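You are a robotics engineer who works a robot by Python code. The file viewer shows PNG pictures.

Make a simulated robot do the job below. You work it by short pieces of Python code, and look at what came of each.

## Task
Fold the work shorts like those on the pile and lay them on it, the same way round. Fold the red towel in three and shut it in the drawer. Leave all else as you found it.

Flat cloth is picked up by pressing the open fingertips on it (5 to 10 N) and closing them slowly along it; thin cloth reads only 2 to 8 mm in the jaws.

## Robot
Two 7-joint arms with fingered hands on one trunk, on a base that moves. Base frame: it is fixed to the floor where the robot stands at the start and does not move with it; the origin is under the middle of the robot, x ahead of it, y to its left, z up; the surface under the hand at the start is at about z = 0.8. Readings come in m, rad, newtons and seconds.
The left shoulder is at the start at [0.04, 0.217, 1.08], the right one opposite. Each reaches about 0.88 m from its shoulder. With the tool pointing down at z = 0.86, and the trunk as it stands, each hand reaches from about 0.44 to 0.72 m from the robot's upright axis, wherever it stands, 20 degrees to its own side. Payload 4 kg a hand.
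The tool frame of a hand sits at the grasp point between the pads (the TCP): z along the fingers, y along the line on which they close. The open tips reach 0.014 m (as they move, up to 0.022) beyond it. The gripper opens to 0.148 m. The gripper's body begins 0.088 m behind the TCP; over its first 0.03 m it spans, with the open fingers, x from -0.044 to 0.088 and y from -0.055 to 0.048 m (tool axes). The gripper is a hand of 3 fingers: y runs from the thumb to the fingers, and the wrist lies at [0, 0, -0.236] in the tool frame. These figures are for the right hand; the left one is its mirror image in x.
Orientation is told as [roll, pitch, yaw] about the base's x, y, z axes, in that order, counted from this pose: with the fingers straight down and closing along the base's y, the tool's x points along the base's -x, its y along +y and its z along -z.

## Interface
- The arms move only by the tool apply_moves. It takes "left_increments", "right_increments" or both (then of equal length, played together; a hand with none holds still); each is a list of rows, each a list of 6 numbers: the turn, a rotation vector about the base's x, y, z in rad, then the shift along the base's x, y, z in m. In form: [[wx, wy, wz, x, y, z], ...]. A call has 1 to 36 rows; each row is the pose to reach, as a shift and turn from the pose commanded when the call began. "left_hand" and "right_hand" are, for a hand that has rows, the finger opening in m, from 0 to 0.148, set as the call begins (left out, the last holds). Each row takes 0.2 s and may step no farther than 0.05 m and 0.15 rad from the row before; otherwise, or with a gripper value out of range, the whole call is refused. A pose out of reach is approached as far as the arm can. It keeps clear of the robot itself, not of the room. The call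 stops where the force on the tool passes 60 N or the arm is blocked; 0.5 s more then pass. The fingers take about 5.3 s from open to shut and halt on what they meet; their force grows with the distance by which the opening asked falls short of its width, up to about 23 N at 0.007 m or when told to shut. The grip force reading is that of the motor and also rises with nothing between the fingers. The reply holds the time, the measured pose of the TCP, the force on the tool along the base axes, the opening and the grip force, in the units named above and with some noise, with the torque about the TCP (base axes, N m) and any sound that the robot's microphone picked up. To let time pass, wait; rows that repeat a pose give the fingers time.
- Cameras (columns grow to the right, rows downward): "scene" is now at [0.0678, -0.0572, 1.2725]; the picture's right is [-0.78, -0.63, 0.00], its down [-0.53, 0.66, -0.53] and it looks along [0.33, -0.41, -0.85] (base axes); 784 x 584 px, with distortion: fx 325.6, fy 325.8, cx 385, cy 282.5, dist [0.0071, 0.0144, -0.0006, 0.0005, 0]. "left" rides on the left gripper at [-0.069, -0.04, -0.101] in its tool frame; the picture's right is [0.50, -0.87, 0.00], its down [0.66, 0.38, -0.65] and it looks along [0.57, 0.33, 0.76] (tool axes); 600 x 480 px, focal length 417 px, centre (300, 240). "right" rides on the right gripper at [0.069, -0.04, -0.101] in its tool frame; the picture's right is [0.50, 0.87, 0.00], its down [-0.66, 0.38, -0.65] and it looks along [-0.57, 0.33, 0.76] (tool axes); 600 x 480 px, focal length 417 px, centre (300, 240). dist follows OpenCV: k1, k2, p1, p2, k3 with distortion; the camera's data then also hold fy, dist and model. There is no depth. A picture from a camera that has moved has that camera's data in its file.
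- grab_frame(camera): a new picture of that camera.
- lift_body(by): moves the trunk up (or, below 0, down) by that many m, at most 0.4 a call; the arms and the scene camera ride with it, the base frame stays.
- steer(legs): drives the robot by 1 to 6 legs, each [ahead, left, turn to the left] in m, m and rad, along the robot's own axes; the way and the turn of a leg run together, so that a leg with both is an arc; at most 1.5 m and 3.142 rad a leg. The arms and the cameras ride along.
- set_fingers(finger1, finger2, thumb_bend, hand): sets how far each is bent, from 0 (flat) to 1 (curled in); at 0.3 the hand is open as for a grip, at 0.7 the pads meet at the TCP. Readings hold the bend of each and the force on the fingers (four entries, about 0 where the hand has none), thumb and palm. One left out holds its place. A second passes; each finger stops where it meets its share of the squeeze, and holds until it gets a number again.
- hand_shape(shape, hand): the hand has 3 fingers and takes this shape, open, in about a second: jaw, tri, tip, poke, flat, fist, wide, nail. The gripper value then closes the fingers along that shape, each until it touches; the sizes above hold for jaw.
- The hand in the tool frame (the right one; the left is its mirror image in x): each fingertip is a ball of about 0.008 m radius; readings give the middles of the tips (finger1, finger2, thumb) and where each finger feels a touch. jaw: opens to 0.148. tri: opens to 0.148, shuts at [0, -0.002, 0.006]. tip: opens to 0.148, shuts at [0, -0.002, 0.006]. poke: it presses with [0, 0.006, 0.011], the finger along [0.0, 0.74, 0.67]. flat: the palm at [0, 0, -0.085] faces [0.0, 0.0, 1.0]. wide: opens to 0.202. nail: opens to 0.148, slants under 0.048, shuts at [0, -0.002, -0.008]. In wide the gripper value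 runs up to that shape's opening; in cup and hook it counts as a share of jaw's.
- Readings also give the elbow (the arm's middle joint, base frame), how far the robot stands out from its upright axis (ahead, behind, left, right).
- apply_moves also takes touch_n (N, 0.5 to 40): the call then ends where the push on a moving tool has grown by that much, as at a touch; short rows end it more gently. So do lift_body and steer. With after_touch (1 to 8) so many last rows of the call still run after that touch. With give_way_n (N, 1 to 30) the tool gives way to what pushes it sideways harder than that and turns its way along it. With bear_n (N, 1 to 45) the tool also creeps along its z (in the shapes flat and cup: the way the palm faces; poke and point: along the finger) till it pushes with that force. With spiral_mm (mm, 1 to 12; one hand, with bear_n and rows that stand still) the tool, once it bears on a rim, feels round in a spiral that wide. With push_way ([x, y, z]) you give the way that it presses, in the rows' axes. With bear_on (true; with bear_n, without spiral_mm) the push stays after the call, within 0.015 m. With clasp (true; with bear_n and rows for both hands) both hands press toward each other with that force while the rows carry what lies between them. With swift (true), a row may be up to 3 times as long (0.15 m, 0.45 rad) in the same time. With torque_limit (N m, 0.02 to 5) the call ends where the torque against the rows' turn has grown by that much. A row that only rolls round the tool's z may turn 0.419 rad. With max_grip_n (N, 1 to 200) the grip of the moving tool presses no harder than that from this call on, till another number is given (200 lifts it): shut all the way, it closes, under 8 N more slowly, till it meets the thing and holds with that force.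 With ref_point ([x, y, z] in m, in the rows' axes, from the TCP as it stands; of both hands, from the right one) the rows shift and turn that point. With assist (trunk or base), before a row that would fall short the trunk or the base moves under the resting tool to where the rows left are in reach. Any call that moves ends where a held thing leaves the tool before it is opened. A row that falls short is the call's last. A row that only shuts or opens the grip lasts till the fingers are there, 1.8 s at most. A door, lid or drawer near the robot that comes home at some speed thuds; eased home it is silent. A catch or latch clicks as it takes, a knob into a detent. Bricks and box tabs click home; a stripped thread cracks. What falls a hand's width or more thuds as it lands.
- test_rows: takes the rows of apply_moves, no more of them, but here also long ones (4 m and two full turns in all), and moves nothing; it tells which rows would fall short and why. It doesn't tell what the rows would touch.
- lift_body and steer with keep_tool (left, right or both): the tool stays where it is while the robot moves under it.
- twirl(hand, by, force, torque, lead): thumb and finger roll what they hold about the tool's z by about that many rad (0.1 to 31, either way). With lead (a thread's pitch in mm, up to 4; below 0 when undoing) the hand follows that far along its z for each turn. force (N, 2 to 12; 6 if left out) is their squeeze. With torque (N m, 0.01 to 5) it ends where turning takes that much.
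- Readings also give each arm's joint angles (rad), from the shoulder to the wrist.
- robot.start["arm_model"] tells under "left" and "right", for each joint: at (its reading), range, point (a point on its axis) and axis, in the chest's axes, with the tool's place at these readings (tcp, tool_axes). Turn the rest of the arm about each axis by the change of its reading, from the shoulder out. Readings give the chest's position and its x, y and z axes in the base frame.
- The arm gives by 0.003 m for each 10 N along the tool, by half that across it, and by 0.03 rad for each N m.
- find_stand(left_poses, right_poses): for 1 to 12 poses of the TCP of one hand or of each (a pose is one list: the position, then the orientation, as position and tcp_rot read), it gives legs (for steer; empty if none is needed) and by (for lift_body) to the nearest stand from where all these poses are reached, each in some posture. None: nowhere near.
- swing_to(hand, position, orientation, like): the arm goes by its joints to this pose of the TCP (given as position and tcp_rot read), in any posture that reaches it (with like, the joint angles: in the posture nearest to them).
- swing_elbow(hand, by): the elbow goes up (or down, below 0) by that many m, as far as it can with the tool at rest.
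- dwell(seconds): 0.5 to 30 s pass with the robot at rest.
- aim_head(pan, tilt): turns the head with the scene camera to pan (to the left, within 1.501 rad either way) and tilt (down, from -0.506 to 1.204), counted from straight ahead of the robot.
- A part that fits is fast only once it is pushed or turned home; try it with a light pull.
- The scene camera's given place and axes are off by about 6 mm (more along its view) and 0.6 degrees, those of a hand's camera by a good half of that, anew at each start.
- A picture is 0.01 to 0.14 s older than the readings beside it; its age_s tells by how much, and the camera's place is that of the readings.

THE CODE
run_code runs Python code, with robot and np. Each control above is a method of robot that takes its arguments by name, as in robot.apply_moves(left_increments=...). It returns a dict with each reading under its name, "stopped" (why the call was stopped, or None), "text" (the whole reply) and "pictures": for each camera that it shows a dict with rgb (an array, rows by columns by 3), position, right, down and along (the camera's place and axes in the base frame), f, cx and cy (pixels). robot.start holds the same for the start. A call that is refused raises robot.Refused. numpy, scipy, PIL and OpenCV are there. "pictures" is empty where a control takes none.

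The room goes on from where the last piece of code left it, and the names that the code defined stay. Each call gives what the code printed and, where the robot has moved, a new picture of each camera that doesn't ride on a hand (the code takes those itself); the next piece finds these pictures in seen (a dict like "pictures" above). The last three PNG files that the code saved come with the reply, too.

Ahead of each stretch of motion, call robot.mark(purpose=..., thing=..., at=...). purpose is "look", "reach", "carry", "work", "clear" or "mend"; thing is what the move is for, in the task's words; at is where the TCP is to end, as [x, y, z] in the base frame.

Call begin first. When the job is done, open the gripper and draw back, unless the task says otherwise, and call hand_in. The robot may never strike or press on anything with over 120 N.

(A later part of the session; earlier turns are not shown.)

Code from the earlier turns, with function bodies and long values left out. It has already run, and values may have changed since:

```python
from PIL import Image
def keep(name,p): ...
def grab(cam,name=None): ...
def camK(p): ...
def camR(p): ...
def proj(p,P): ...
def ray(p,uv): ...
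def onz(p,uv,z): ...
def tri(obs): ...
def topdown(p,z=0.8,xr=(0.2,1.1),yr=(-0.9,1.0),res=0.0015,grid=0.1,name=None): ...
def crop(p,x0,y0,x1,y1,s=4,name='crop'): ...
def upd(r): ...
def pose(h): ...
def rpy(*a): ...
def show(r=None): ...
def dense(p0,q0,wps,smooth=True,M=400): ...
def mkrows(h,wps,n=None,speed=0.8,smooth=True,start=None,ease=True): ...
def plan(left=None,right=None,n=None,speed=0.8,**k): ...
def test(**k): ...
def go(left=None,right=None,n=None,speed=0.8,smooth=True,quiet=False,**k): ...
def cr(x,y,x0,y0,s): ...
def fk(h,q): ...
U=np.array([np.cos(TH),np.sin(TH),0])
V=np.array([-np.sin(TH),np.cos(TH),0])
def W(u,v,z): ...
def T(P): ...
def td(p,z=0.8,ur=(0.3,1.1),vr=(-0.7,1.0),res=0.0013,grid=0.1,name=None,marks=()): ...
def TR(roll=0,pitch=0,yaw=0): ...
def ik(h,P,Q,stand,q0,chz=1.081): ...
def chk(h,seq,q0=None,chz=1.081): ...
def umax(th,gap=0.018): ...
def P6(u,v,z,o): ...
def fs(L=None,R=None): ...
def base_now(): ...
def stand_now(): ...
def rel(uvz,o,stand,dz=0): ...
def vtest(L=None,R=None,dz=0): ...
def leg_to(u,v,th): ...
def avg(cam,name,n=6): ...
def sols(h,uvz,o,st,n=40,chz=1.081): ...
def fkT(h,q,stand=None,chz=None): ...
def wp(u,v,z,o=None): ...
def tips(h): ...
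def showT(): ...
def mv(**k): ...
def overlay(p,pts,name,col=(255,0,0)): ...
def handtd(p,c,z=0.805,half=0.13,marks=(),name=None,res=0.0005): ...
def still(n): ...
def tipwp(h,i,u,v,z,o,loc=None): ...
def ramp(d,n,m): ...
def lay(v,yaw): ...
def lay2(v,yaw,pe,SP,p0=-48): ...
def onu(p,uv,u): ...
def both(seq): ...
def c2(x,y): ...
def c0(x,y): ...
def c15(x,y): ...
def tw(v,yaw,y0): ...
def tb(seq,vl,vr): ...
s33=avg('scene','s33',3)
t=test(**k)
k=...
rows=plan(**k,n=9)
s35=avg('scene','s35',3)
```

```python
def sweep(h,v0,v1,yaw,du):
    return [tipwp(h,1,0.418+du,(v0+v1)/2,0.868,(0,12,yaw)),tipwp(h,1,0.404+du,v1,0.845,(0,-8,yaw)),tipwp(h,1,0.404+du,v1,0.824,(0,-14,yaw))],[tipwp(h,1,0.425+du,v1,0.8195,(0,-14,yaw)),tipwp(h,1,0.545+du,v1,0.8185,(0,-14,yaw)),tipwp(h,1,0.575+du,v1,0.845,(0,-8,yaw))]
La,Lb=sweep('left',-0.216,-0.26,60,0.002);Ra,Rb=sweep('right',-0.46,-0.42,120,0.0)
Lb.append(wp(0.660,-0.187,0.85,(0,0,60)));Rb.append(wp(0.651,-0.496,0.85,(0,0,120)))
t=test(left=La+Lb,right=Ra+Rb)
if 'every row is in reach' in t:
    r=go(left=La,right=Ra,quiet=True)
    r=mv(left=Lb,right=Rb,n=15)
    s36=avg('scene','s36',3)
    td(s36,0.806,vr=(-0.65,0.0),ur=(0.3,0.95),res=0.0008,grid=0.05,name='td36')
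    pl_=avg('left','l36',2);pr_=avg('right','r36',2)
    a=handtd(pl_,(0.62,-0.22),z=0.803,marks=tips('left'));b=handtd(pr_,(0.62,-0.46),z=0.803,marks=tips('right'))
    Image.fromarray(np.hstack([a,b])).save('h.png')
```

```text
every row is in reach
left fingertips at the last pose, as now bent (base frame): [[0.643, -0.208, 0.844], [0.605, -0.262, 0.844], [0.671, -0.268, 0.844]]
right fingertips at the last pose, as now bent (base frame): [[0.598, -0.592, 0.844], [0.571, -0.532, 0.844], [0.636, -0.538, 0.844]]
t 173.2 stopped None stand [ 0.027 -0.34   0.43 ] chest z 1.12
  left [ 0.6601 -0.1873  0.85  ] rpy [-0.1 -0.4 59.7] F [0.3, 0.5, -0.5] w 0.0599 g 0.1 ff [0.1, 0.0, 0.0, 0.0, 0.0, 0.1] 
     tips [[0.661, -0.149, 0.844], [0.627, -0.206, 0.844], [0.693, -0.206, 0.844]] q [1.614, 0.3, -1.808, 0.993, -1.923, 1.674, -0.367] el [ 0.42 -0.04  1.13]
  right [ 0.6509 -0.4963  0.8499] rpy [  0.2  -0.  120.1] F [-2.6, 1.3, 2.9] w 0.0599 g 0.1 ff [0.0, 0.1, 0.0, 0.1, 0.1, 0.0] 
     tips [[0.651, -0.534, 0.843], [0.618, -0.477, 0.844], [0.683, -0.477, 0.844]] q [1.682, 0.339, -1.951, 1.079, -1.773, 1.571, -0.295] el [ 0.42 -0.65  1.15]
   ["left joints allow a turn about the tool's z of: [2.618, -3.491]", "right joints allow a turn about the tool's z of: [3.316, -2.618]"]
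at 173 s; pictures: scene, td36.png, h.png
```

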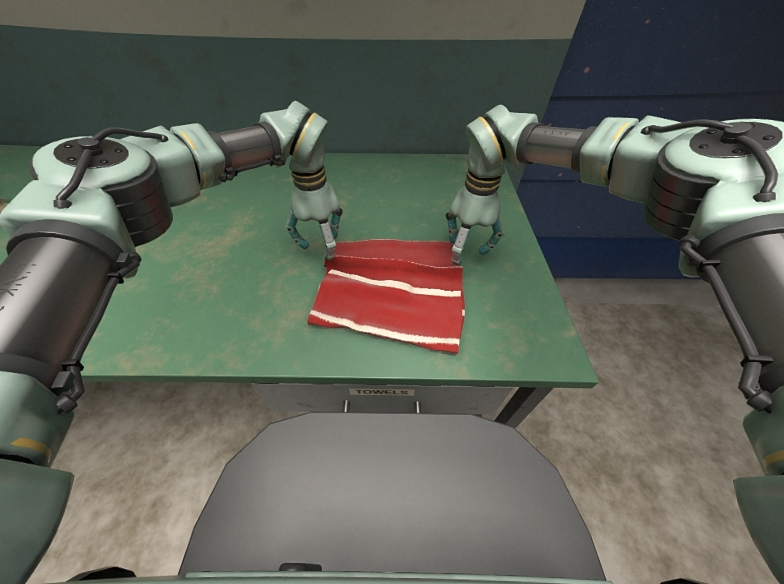

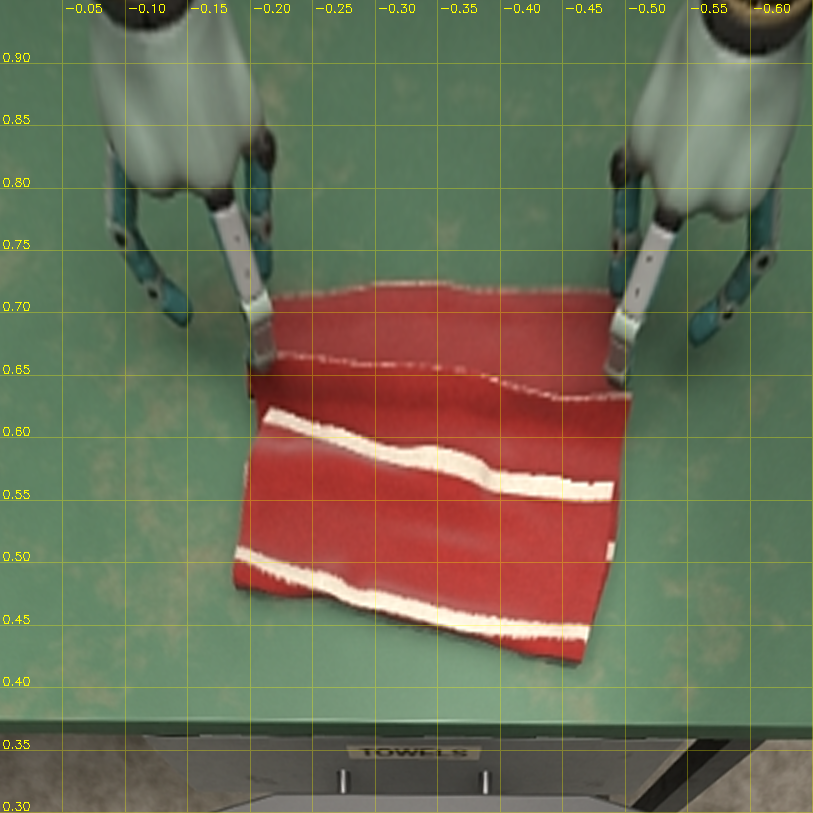

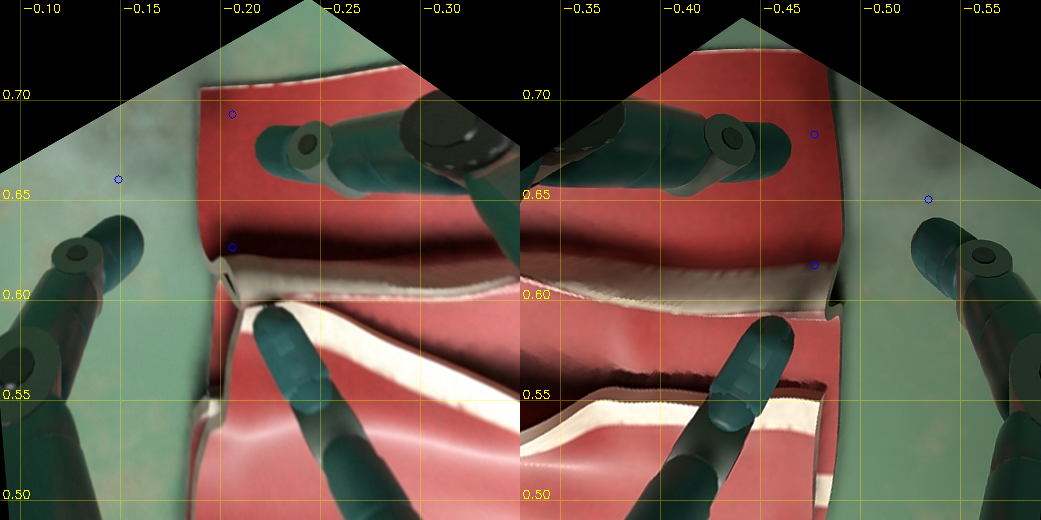

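```python
robot.mark(purpose='mend',thing='red towel, slide the doubled part back',at=list(W(0.463,-0.247,0.822)))
L=[wp(0.635,-0.197,0.878,(0,0,58)),wp(0.56,-0.243,0.868,(0,0,51)),wp(0.545,-0.25,0.826,(0,0,49))]
R=[wp(0.62,-0.485,0.878,(0,0,118)),wp(0.51,-0.436,0.868,(0,0,111)),wp(0.49,-0.428,0.826,(0,0,109))]
r=go(left=L,right=R,quiet=True)
r=upd(robot.apply_moves(left_increments=still(5),right_increments=still(5),bear_n=6.5));showT()
zl=pose('left')[0][2];zr=pose('right')[0][2]
r=mv(left=[wp(0.464,-0.247,zl,(0,0,60.5))],right=[wp(0.446,-0.432,zr,(0,0,120.5))],n=8,bear_n=6.5)
s37=avg('scene','s37',3)
td(s37,0.806,vr=(-0.65,0.0),ur=(0.3,0.95),res=0.0008,grid=0.05,name='td37');
```

```text
t 176.4 stopped None stand [ 0.027 -0.34   0.43 ] chest z 1.118
  left [ 0.545  -0.2505  0.8213] rpy [ 0.2 -0.1 49.4] F [0.2, 0.7, 6.4] w 0.0597 g 0.0 ff [0.0, 0.0, 0.0, 0.1, 0.0, 0.0] 
     tips [[0.552, -0.213, 0.815], [0.509, -0.263, 0.815], [0.574, -0.275, 0.815]] q [1.593, 0.382, -1.803, 1.583, -2.037, 1.611, 0.002] el [ 0.41 -0.01  1.12]
  right [ 0.4899 -0.4283  0.8237] rpy [1.000e-01 2.000e-01 1.089e+02] F [-2.2, 0.7, 4.1] w 0.0599 g 0.1 ff [0.0, 0.1, 0.0, 0.1, 0.0, 0.1] 
     tips [[0.482, -0.465, 0.817], [0.461, -0.403, 0.818], [0.525, -0.416, 0.817]] q [1.691, 0.435, -1.932, 1.836, -1.969, 1.477, 0.627] el [ 0.41 -0.68  1.15]
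   ["left joints allow a turn about the tool's z of: [2.967, -3.491]", "right joints allow a turn about the tool's z of: [2.967, -3.665]"]
t 178.7 stopped None stand [ 0.027 -0.34   0.43 ] chest z 1.118
  left [ 0.4654 -0.2472  0.8203] rpy [-0.3  0.  60.2] F [3.3, -0.1, 7.6] w 0.0602 g 0.0 ff [0.0, 0.1, 0.1, 0.0, 0.0, 0.0] 
     tips [[0.467, -0.21, 0.814], [0.432, -0.266, 0.814], [0.498, -0.266, 0.814]] q [1.569, 0.476, -1.773, 1.93, -2.142, 1.648, 0.44] el [0.4  0.02 1.11]
  right [ 0.4461 -0.432   0.8213] rpy [ -0.3  -0.2 120.3] F [-1.3, 0.9, 5.2] w 0.0605 g 0.0 ff [0.0, 0.0, 0.0, 0.1, 0.0, 0.0] 
     tips [[0.446, -0.47, 0.815], [0.413, -0.413, 0.815], [0.478, -0.413, 0.815]] q [1.707, 0.461, -1.958, 2.018, -2.026, 1.459, 0.597] el [ 0.41 -0.69  1.15]
   ["left joints allow a turn about the tool's z of: [3.491, -3.142]", "right joints allow a turn about the tool's z of: [2.967, -3.665]"]
at 179 s; pictures: scene, td37.png
```

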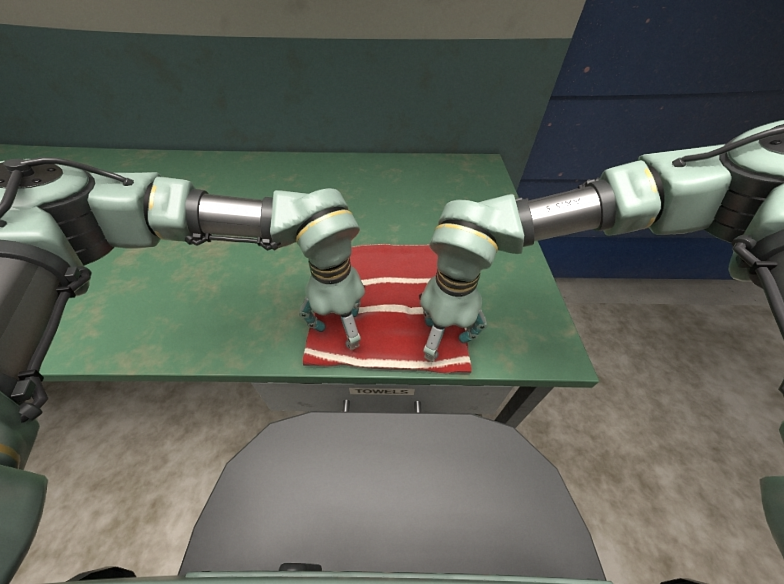

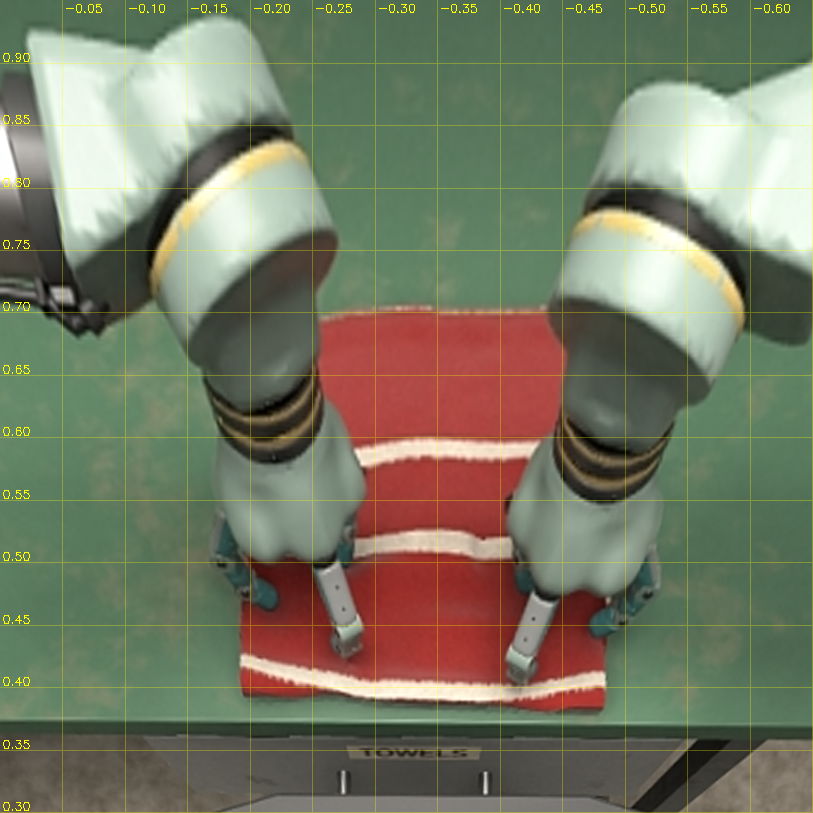

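```python
robot.mark(purpose='reach',thing='red towel, far corners',at=list(W(0.652,-0.492,0.817)))
L=[wp(0.467,-0.246,0.85,(0,0,60)),wp(0.56,-0.21,0.87,(0,0,60)),wp(0.642,-0.187,0.848,(0,0,60))]
R=[wp(0.449,-0.433,0.85,(0,0,120)),wp(0.56,-0.47,0.87,(0,0,120)),wp(0.652,-0.492,0.848,(0,0,120))]
r=mv(left=L,right=R)
s38=avg('scene','s38',3)
td(s38,0.806,vr=(-0.65,0.0),ur=(0.3,0.95),res=0.0008,grid=0.05,name='td38')
pl_=avg('left','l38',2);pr_=avg('right','r38',2)
a=handtd(pl_,(0.61,-0.22),z=0.804,marks=tips('left'));b=handtd(pr_,(0.61,-0.46),z=0.804,marks=tips('right'))
Image.fromarray(np.hstack([a,b])).save('h.png')
```

```text
t 180.9 stopped None stand [ 0.027 -0.34   0.43 ] chest z 1.118
  left [ 0.6401 -0.1859  0.8451] rpy [-0.1  0.5 60.3] F [0.0, 0.4, -0.6] w 0.061 g 0.0 ff [0.0, 0.0, 0.0, 0.0, 0.1, 0.0] 
     tips [[0.64, -0.148, 0.839], [0.605, -0.205, 0.839], [0.673, -0.204, 0.839]] q [1.621, 0.347, -1.815, 1.115, -1.925, 1.669, -0.284] el [ 0.42 -0.02  1.13]
  right [ 0.6517 -0.4915  0.8471] rpy [2.000e-01 1.000e-01 1.204e+02] F [-2.8, 1.1, 3.2] w 0.0591 g 0.1 ff [0.0, 0.0, 0.0, 0.1, 0.1, 0.0] 
     tips [[0.652, -0.529, 0.84], [0.618, -0.473, 0.841], [0.683, -0.472, 0.842]] q [1.688, 0.323, -1.974, 1.066, -1.745, 1.559, -0.298] el [ 0.42 -0.64  1.15]
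   ["left joints allow a turn about the tool's z of: [2.618, -3.665]", "right joints allow a turn about the tool's z of: [3.316, -2.618]"]
at 181 s; pictures: scene, td38.png, h.png
```

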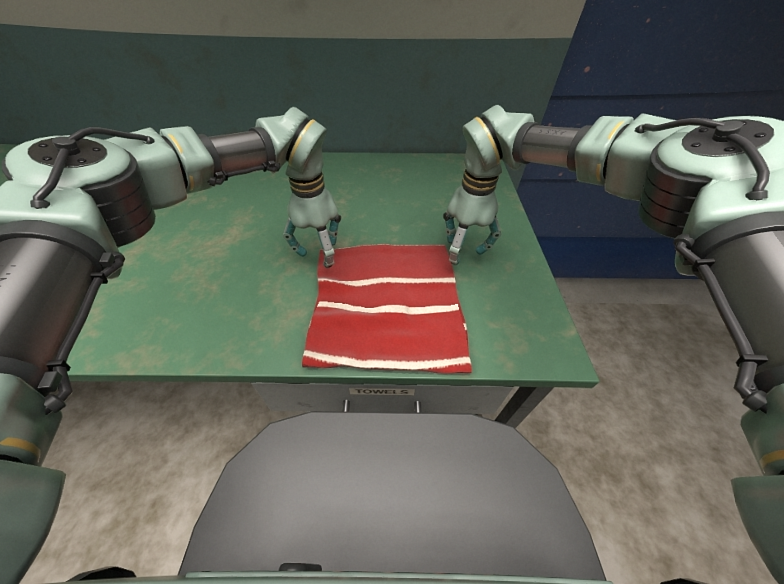

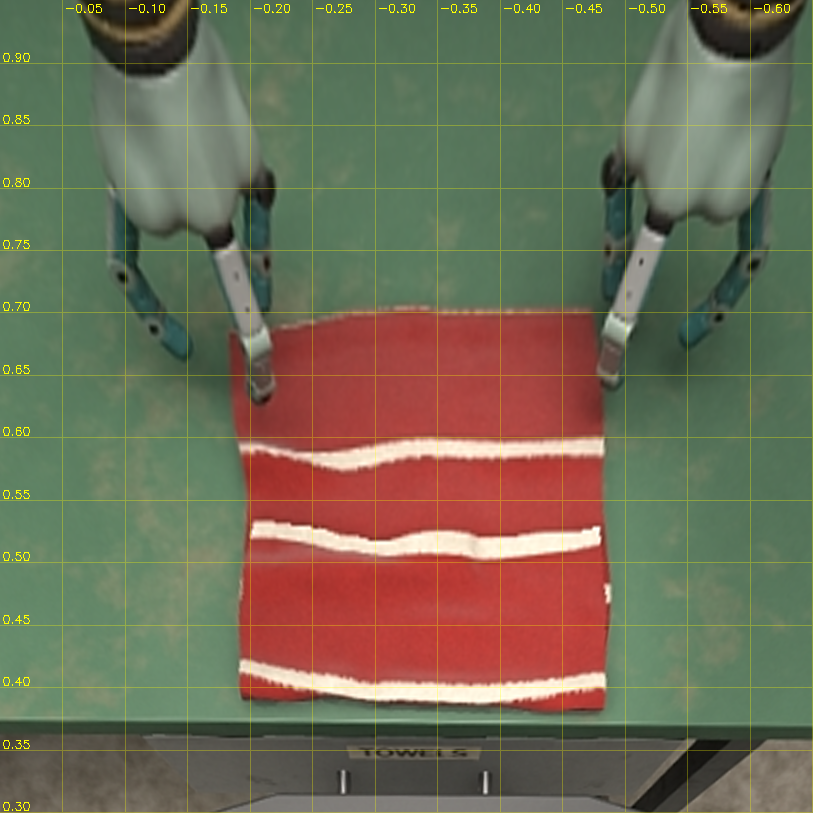

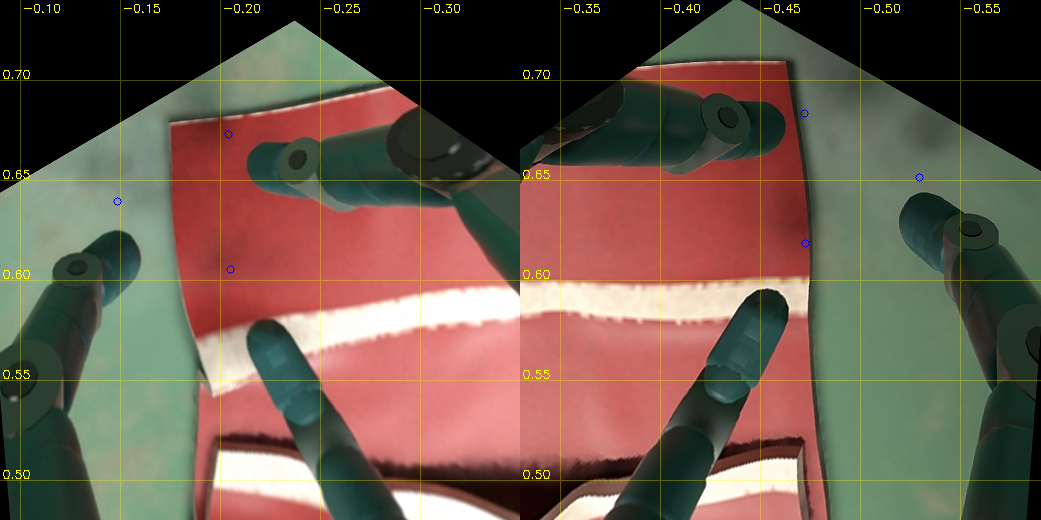

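```python
k=plan(left=[wp(0.634,-0.171,0.820,(0,0,60))],right=[wp(0.662,-0.474,0.820,(0,0,120))],n=4)
r=upd(robot.apply_moves(**k))
r=upd(robot.apply_moves(left_increments=still(5),right_increments=still(5),bear_n=9));showT()
r=upd(robot.apply_moves(left_increments=ramp(-0.012*V,12,17),right_increments=ramp(0.012*V-0.025*U,12,17),bear_n=9,left_hand=0.0,right_hand=0.0));showT()
print(r['left_bend'],r['right_bend'])
grab('left','l39');grab('right','r39');
s39=avg('scene','s39',2);td(s39,0.806,vr=(-0.65,0.0),ur=(0.3,0.95),res=0.0008,grid=0.05,name='td39');
```

```text
t 183.9 stopped None stand [ 0.027 -0.34   0.43 ] chest z 1.1181
  left [ 0.6342 -0.1718  0.8169] rpy [-0.3 -0.4 59.8] F [-0.9, 1.2, 10.3] w 0.0594 g 0.1 ff [0.0, 0.0, 0.0, 0.1, 0.0, 0.1] 
     tips [[0.634, -0.134, 0.811], [0.601, -0.191, 0.811], [0.667, -0.19, 0.811]] q [1.573, 0.393, -1.813, 1.164, -1.95, 1.6, -0.25] el [ 0.41 -0.01  1.11]
  right [ 0.6623 -0.4741  0.8174] rpy [-1.000e-01 -1.000e-01  1.198e+02] F [-2.3, -0.1, 9.0] w 0.0594 g 0.0 ff [0.0, 0.0, 0.0, 0.0, 0.0, 0.0] 
     tips [[0.662, -0.512, 0.811], [0.631, -0.456, 0.812], [0.695, -0.455, 0.812]] q [1.618, 0.244, -1.972, 0.939, -1.745, 1.531, -0.314] el [ 0.43 -0.61  1.12]
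   ["left joints allow a turn about the tool's z of: [2.793, -3.665]", "right joints allow a turn about the tool's z of: [3.316, -2.618]"]
t 187.8 stopped None stand [ 0.027 -0.34   0.43 ] chest z 1.1181
  left [ 0.6349 -0.1838  0.8156] rpy [-0.  -0.6 59.8] F [-0.2, 1.6, 8.4] w 0.0086 g 23.2 ff [0.0, 0.1, 0.0, 0.0, 0.0, 0.0] 
     tips [[0.635, -0.179, 0.81], [0.624, -0.19, 0.811], [0.645, -0.189, 0.812]] q [1.571, 0.367, -1.813, 1.155, -1.957, 1.599, -0.23] el [ 0.42 -0.02  1.11]
  right [ 0.638  -0.4618  0.8175] rpy [-1.000e-01 -2.000e-01  1.199e+02] F [-2.4, 0.8, 8.9] w 0.0062 g 23.0 ff [0.1, 0.0, 0.1, 0.1, 0.0, 0.0] 
     tips [[0.64, -0.469, 0.81], [0.631, -0.457, 0.811], [0.651, -0.455, 0.812]] q [1.641, 0.286, -1.969, 1.115, -1.777, 1.499, -0.169] el [ 0.43 -0.63  1.13]
   ["left joints allow a turn about the tool's z of: [2.793, -3.491]", "right joints allow a turn about the tool's z of: [3.491, -2.793]"]
[0.71, 0.69, 0.66] [0.7, 0.7, 0.66]
at 188 s; pictures: scene, l39.png, r39.png, td39.png
```

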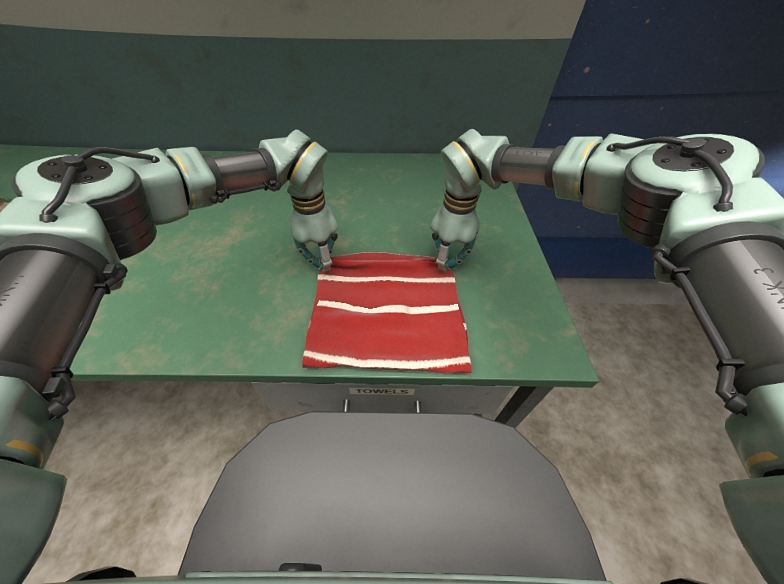

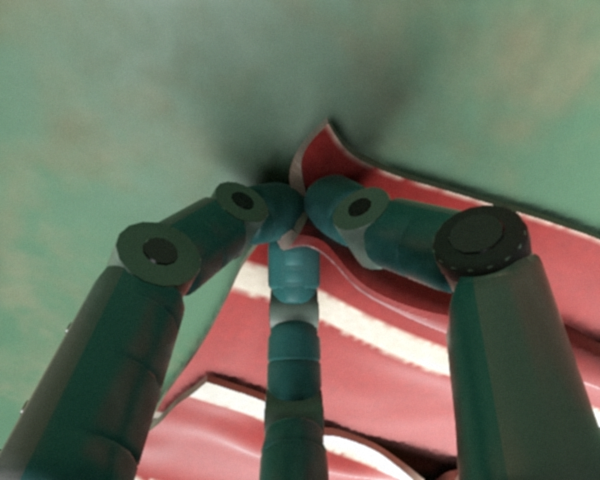

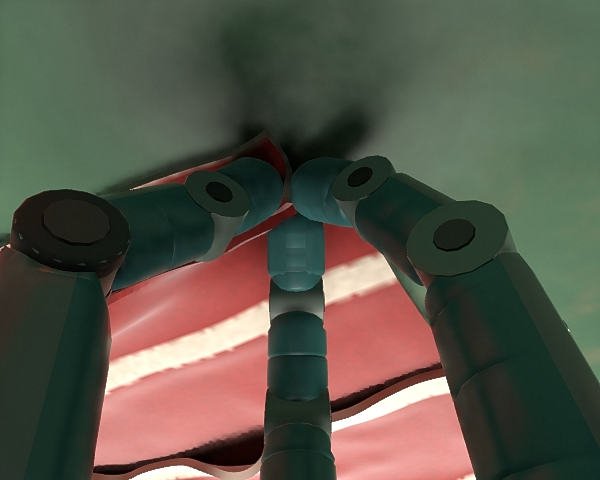

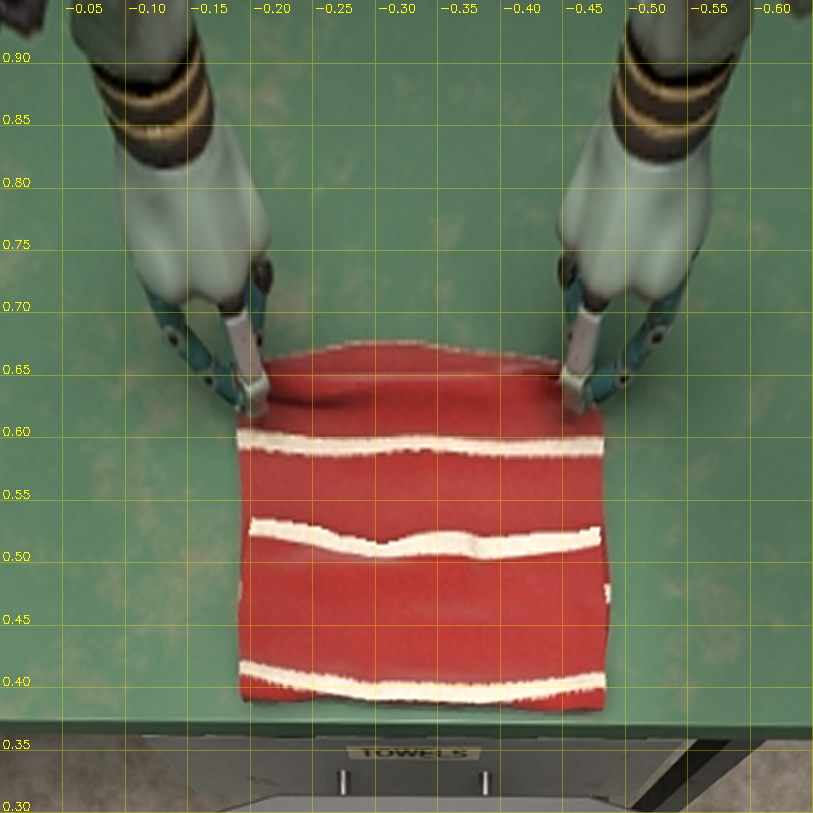

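```python
robot.mark(purpose='work',thing='red towel, fold the far third over',at=list(W(0.46,-0.47,0.842)))
seq=[(0.618,0.858,-6,0.002),(0.565,0.884,-16,0.005),(0.505,0.874,-26,0.007),(0.463,0.843,-33,0.008)]
k=dict(left=[wp(u+0.002,-0.184-d,z,(0,p,60)) for u,z,p,d in seq],right=[wp(u-0.002,-0.462-d,z,(0,p,120)) for u,z,p,d in seq])
t=test(**k)
if 'every row is in reach' in t:
    r=mv(**k,n=12)
    s40=avg('scene','s40',3);td(s40,0.82,vr=(-0.6,-0.08),ur=(0.3,0.7),res=0.0005,grid=0.05,name='td40')
    grab('left','l40');grab('right','r40');
```

```text
every row is in reach
left fingertips at the last pose, as now bent (base frame): [[0.448, -0.229, 0.833], [0.438, -0.238, 0.829], [0.455, -0.24, 0.84]]
right fingertips at the last pose, as now bent (base frame): [[0.419, -0.518, 0.835], [0.412, -0.506, 0.831], [0.428, -0.505, 0.842]]
t 190.9 stopped None stand [ 0.027 -0.34   0.43 ] chest z 1.119
  left [ 0.4641 -0.1916  0.8381] rpy [  0.  -32.6  60.1] F [0.3, -0.3, -0.9] w 0.0084 g 23.1 ff [0.1, 0.1, 0.0, 0.0, 0.0, 0.0] 
     tips [[0.469, -0.186, 0.833], [0.458, -0.197, 0.829], [0.475, -0.198, 0.84]] q [1.864, 0.49, -2.306, 2.435, -2.866, 1.506, 1.215] el [0.39 0.03 1.2 ]
  right [ 0.4604 -0.4703  0.8398] rpy [  0.  -32.6 119.9] F [-3.1, 0.0, 3.1] w 0.0062 g 22.8 ff [0.1, 0.0, 0.1, 0.0, 0.0, 0.0] 
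     tips [[0.466, -0.477, 0.834], [0.457, -0.466, 0.832], [0.474, -0.463, 0.842]] q [1.861, 0.447, -2.288, 2.443, -2.859, 1.545, 1.248] el [ 0.4  -0.69  1.2 ]
   ["left joints allow a turn about the tool's z of: [4.538, -1.92]", "right joints allow a turn about the tool's z of: [1.745, -4.538]"]
at 195 s; pictures: scene, td40.png, l40.png, r40.png
```

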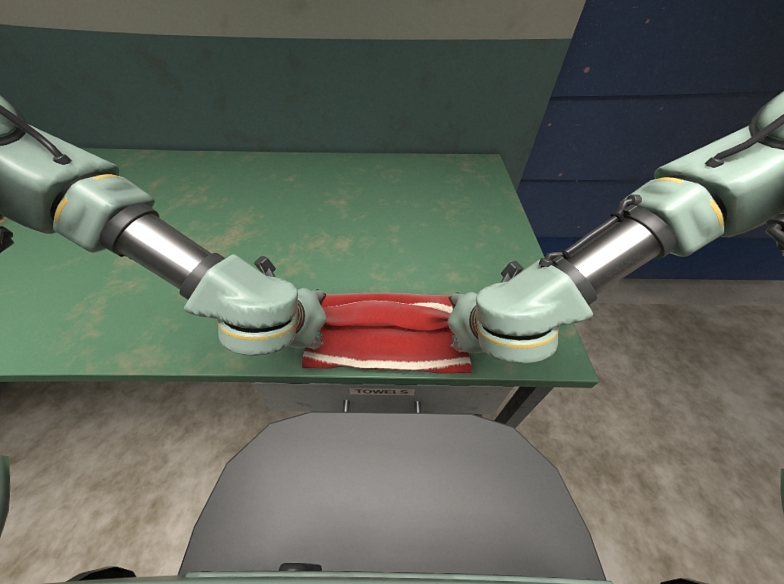

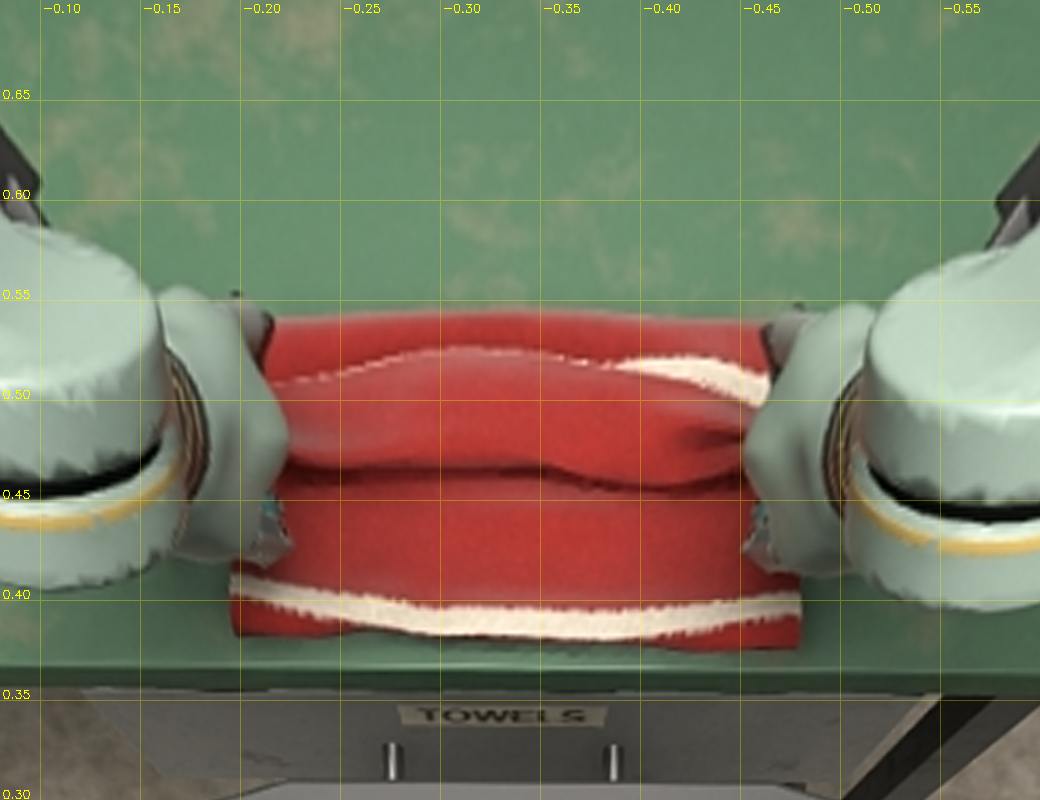

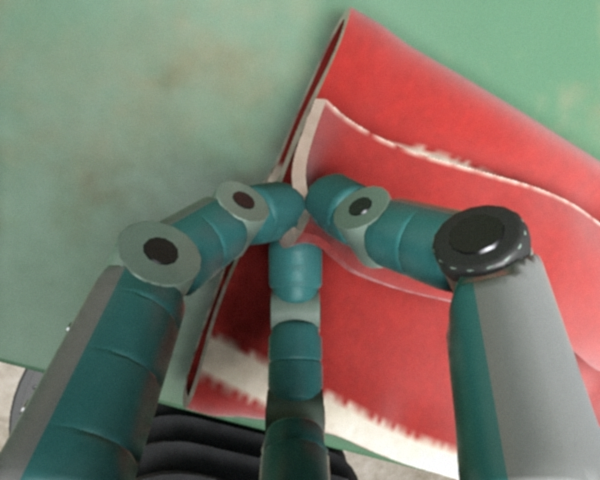

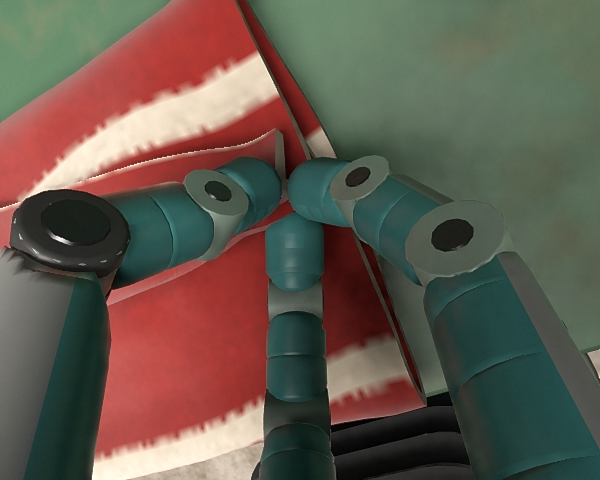

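```python
k=dict(left=[wp(0.468,-0.195,0.845,(0,-22,60)),wp(0.482,-0.207,0.848,(0,8,60))],right=[wp(0.464,-0.467,0.846,(0,-22,120)),wp(0.479,-0.455,0.848,(0,8,120))])
r=mv(**k,n=9,left_hand=0.06,right_hand=0.06)
grab('left','l41')
k=dict(left=[wp(0.472,-0.208,0.8415,(0,8,60)),wp(0.42,-0.208,0.841,(0,8,60)),wp(0.372,-0.208,0.8425,(0,8,60)),wp(0.368,-0.195,0.875,(0,8,60)),wp(0.42,-0.14,0.92,(0,4,60))],right=[wp(0.469,-0.454,0.8415,(0,8,120)),wp(0.418,-0.454,0.841,(0,8,120)),wp(0.37,-0.454,0.8425,(0,8,120)),wp(0.366,-0.467,0.875,(0,8,120)),wp(0.42,-0.52,0.92,(0,4,120))])
t=test(**k)
if 'every row is in reach' in t:
    r=mv(**k,n=15)
    s42=avg('scene','s42',3);td(s42,0.815,vr=(-0.6,-0.08),ur=(0.3,0.7),res=0.0005,grid=0.05,name='td42')
```

```text
t 200.6 stopped None stand [ 0.027 -0.34   0.43 ] chest z 1.1189
  left [ 0.482  -0.2069  0.8487] rpy [ 0.1  8.2 59.9] F [0.3, 0.9, -0.8] w 0.0618 g 0.1 ff [0.1, 0.0, 0.0, 0.1, 0.1, 0.0] 
     tips [[0.481, -0.169, 0.843], [0.449, -0.226, 0.848], [0.514, -0.226, 0.839]] q [1.861, 0.452, -2.124, 1.775, -1.63, 1.382, 0.223] el [0.39 0.02 1.2 ]
  right [ 0.4787 -0.455   0.8484] rpy [  0.    7.6 119.9] F [-2.6, 0.7, 3.3] w 0.0608 g 0.0 ff [0.0, 0.0, 0.0, 0.0, 0.0, 0.0] 
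     tips [[0.477, -0.494, 0.843], [0.445, -0.436, 0.846], [0.51, -0.435, 0.838]] q [1.857, 0.438, -2.114, 1.798, -1.644, 1.37, 0.286] el [ 0.4  -0.68  1.2 ]
   ["left joints allow a turn about the tool's z of: [3.142, -2.793]", "right joints allow a turn about the tool's z of: [2.793, -3.142]"]
every row is in reach
left fingertips at the last pose, as now bent (base frame): [[0.409, -0.14, 0.914], [0.371, -0.194, 0.917], [0.436, -0.2, 0.912]]
right fingertips at the last pose, as now bent (base frame): [[0.366, -0.595, 0.914], [0.339, -0.535, 0.916], [0.404, -0.541, 0.911]]
t 204.2 stopped None stand [ 0.027 -0.34   0.43 ] chest z 1.1181
  left [ 0.4206 -0.1395  0.9196] rpy [ 0.1  3.9 60. ] F [0.2, 0.7, -0.6] w 0.0618 g 0.0 ff [0.0, 0.0, 0.1, 0.0, 0.0, 0.0] 
     tips [[0.42, -0.102, 0.914], [0.387, -0.159, 0.916], [0.453, -0.158, 0.912]] q [2.11, 0.705, -2.164, 2.131, -1.669, 1.424, 0.291] el [0.32 0.1  1.25]
  right [ 0.4205 -0.5202  0.9191] rpy [-1.000e-01  4.400e+00  1.198e+02] F [-2.8, 1.1, 3.6] w 0.0608 g 0.1 ff [0.1, 0.0, 0.0, 0.0, 0.0, 0.0] 
     tips [[0.419, -0.559, 0.913], [0.387, -0.501, 0.915], [0.452, -0.501, 0.91]] q [2.084, 0.679, -2.129, 2.129, -1.67, 1.436, 0.34] el [ 0.34 -0.76  1.25]
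   ["left joints allow a turn about the tool's z of: [3.142, -2.793]", "right joints allow a turn about the tool's z of: [2.618, -3.316]"]
at 204 s; pictures: scene, l41.png, td42.png
```

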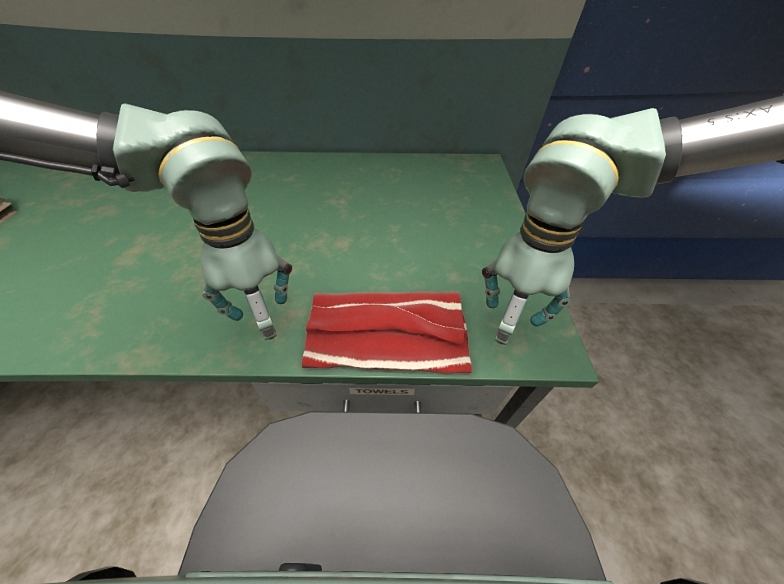

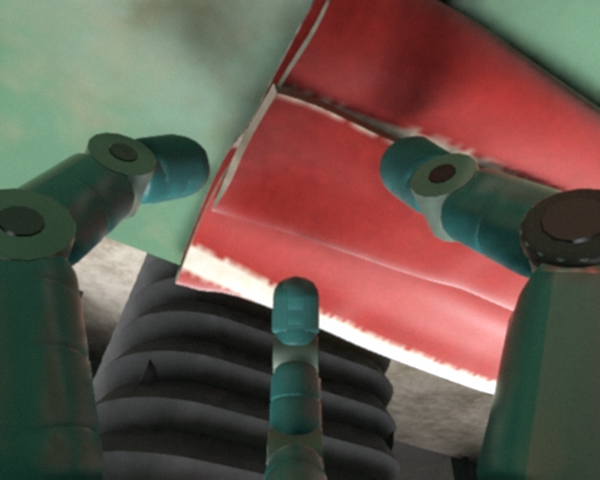

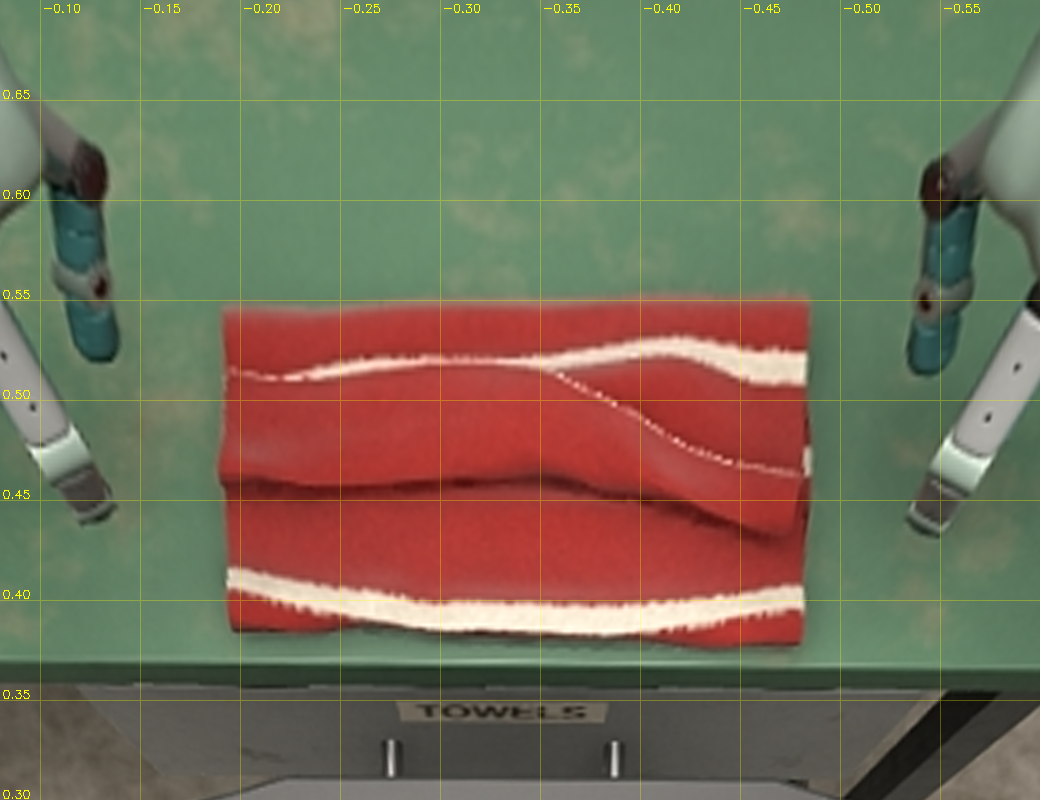

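```python
robot.mark(purpose='mend',thing='red towel, roll out the curled end',at=list(W(0.36,-0.23,0.837)))
zt=0.8265
oL=(0,5,60);oR=(0,5,120)
L=[tipwp('left',2,0.50,-0.24,0.87,oL),tipwp('left',2,0.507,-0.25,zt+0.001,oL)]
R=[tipwp('right',2,0.478,-0.425,0.87,oR),tipwp('right',2,0.483,-0.412,zt+0.001,oR)]
r=mv(left=L,right=R,n=8)
r=mv(left=[tipwp('left',2,0.50,-0.25,zt,oL),tipwp('left',2,0.465,-0.25,zt,oL)],right=[tipwp('right',2,0.478,-0.412,zt,oR),tipwp('right',2,0.455,-0.412,zt,oR)],n=5)
s43=avg('scene','s43',3);td(s43,0.815,vr=(-0.6,-0.08),ur=(0.3,0.7),res=0.0005,grid=0.05,name='td43');grab('left','l43');grab('right','r43');
```

```text
t 206.5 stopped None stand [ 0.027 -0.34   0.43 ] chest z 1.1188
  left [ 0.4745 -0.232   0.8353] rpy [ 0.3  4.7 60. ] F [0.2, 0.8, -0.8] w 0.0618 g 0.0 ff [0.0, 0.0, 0.0, 0.1, 0.0, 0.0] 
     tips [[0.474, -0.194, 0.83], [0.441, -0.251, 0.832], [0.507, -0.251, 0.827]] q [1.85, 0.4, -2.135, 1.838, -1.695, 1.299, 0.391] el [ 0.4 -0.   1.2]
  right [ 0.4511 -0.4315  0.8372] rpy [  0.    4.8 120.3] F [-2.6, 0.4, 4.1] w 0.0608 g 0.0 ff [0.0, 0.0, 0.1, 0.0, 0.1, 0.0] 
     tips [[0.45, -0.47, 0.831], [0.417, -0.412, 0.834], [0.483, -0.412, 0.828]] q [1.847, 0.405, -2.107, 1.93, -1.738, 1.299, 0.504] el [ 0.4  -0.67  1.2 ]
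   ["left joints allow a turn about the tool's z of: [3.316, -2.618]", "right joints allow a turn about the tool's z of: [3.142, -3.491]"]
t 207.9 stopped None stand [ 0.027 -0.34   0.43 ] chest z 1.1188
  left [ 0.4332 -0.2306  0.8354] rpy [-0.3  5.1 59.9] F [0.4, 0.9, -0.8] w 0.0618 g 0.0 ff [0.1, 0.0, 0.1, 0.0, 0.0, 0.0] 
     tips [[0.432, -0.193, 0.83], [0.4, -0.25, 0.833], [0.466, -0.249, 0.826]] q [1.861, 0.436, -2.129, 2.0, -1.749, 1.274, 0.536] el [0.4  0.01 1.2 ]
  right [ 0.4237 -0.4315  0.8361] rpy [  0.2   4.7 119.9] F [-2.0, 0.8, 3.1] w 0.0608 g 0.0 ff [0.0, 0.1, 0.0, 0.1, 0.1, 0.1] 
     tips [[0.422, -0.47, 0.83], [0.39, -0.412, 0.833], [0.455, -0.412, 0.827]] q [1.85, 0.419, -2.103, 2.037, -1.784, 1.286, 0.621] el [ 0.4  -0.68  1.2 ]
   ["left joints allow a turn about the tool's z of: [3.491, -3.142]", "right joints allow a turn about the tool's z of: [2.443, -3.491]"]
at 208 s; pictures: scene, td43.png, l43.png, r43.png
```

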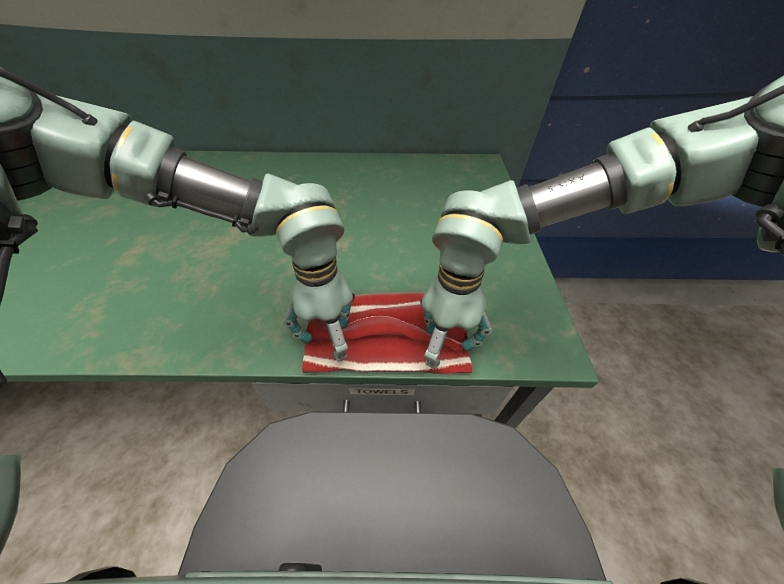

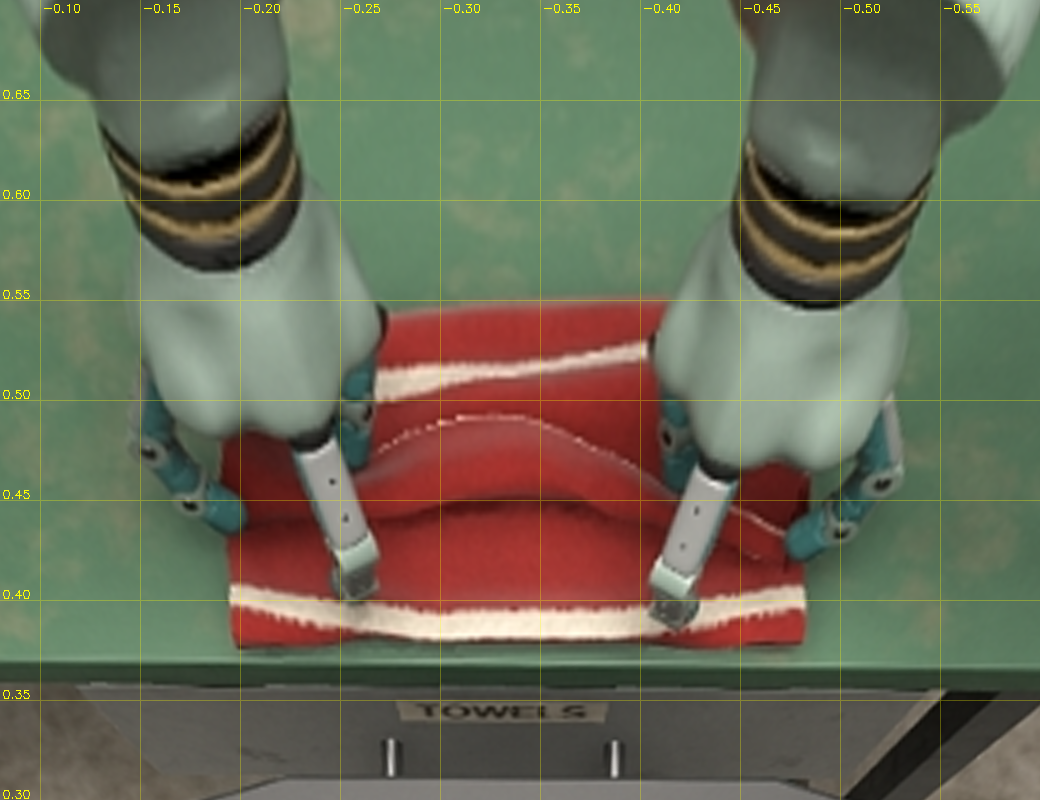

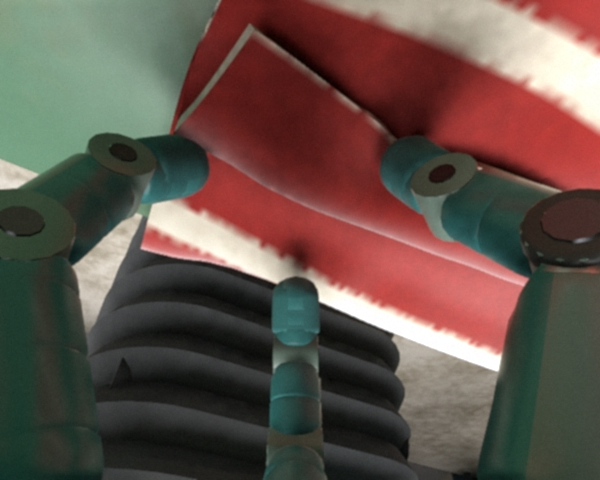

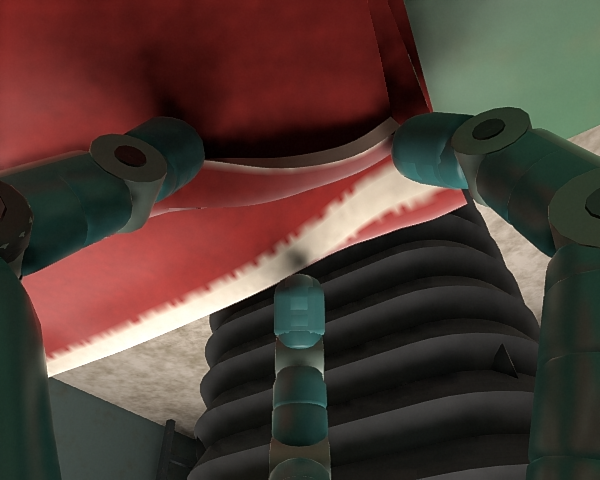

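```python
z2=0.8272
L=[tipwp('left',2,0.43,-0.25,z2,oL),tipwp('left',2,0.39,-0.25,z2,oL),tipwp('left',2,0.383,-0.245,0.855,oL),wp(0.42,-0.14,0.92,(0,4,60))]
R=[tipwp('right',2,0.425,-0.412,z2,oR),tipwp('right',2,0.388,-0.412,z2,oR),tipwp('right',2,0.381,-0.417,0.855,oR),wp(0.42,-0.52,0.92,(0,4,120))]
r=mv(left=L,right=R,n=13)
s44=avg('scene','s44',4);td(s44,0.815,vr=(-0.6,-0.08),ur=(0.3,0.7),res=0.0005,grid=0.05,name='td44');
```

```text
t 211.0 stopped None stand [ 0.027 -0.34   0.43 ] chest z 1.1188
  left [ 0.4193 -0.1404  0.9197] rpy [-0.2  4.1 60.2] F [0.2, 0.2, -0.6] w 0.0618 g 0.1 ff [0.0, 0.0, 0.0, 0.0, 0.0, 0.0] 
     tips [[0.418, -0.103, 0.914], [0.386, -0.16, 0.917], [0.452, -0.159, 0.911]] q [2.105, 0.707, -2.161, 2.131, -1.667, 1.424, 0.295] el [0.32 0.1  1.25]
  right [ 0.4192 -0.5206  0.9197] rpy [ -0.2   4.4 120.2] F [-2.8, 0.8, 3.1] w 0.0608 g 0.0 ff [0.1, 0.0, 0.0, 0.0, 0.0, 0.0] 
     tips [[0.418, -0.56, 0.914], [0.386, -0.501, 0.916], [0.451, -0.501, 0.911]] q [2.08, 0.681, -2.124, 2.135, -1.676, 1.442, 0.337] el [ 0.34 -0.76  1.25]
   ["left joints allow a turn about the tool's z of: [3.142, -2.793]", "right joints allow a turn about the tool's z of: [2.618, -3.316]"]
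at 211 s; pictures: scene, td44.png
```

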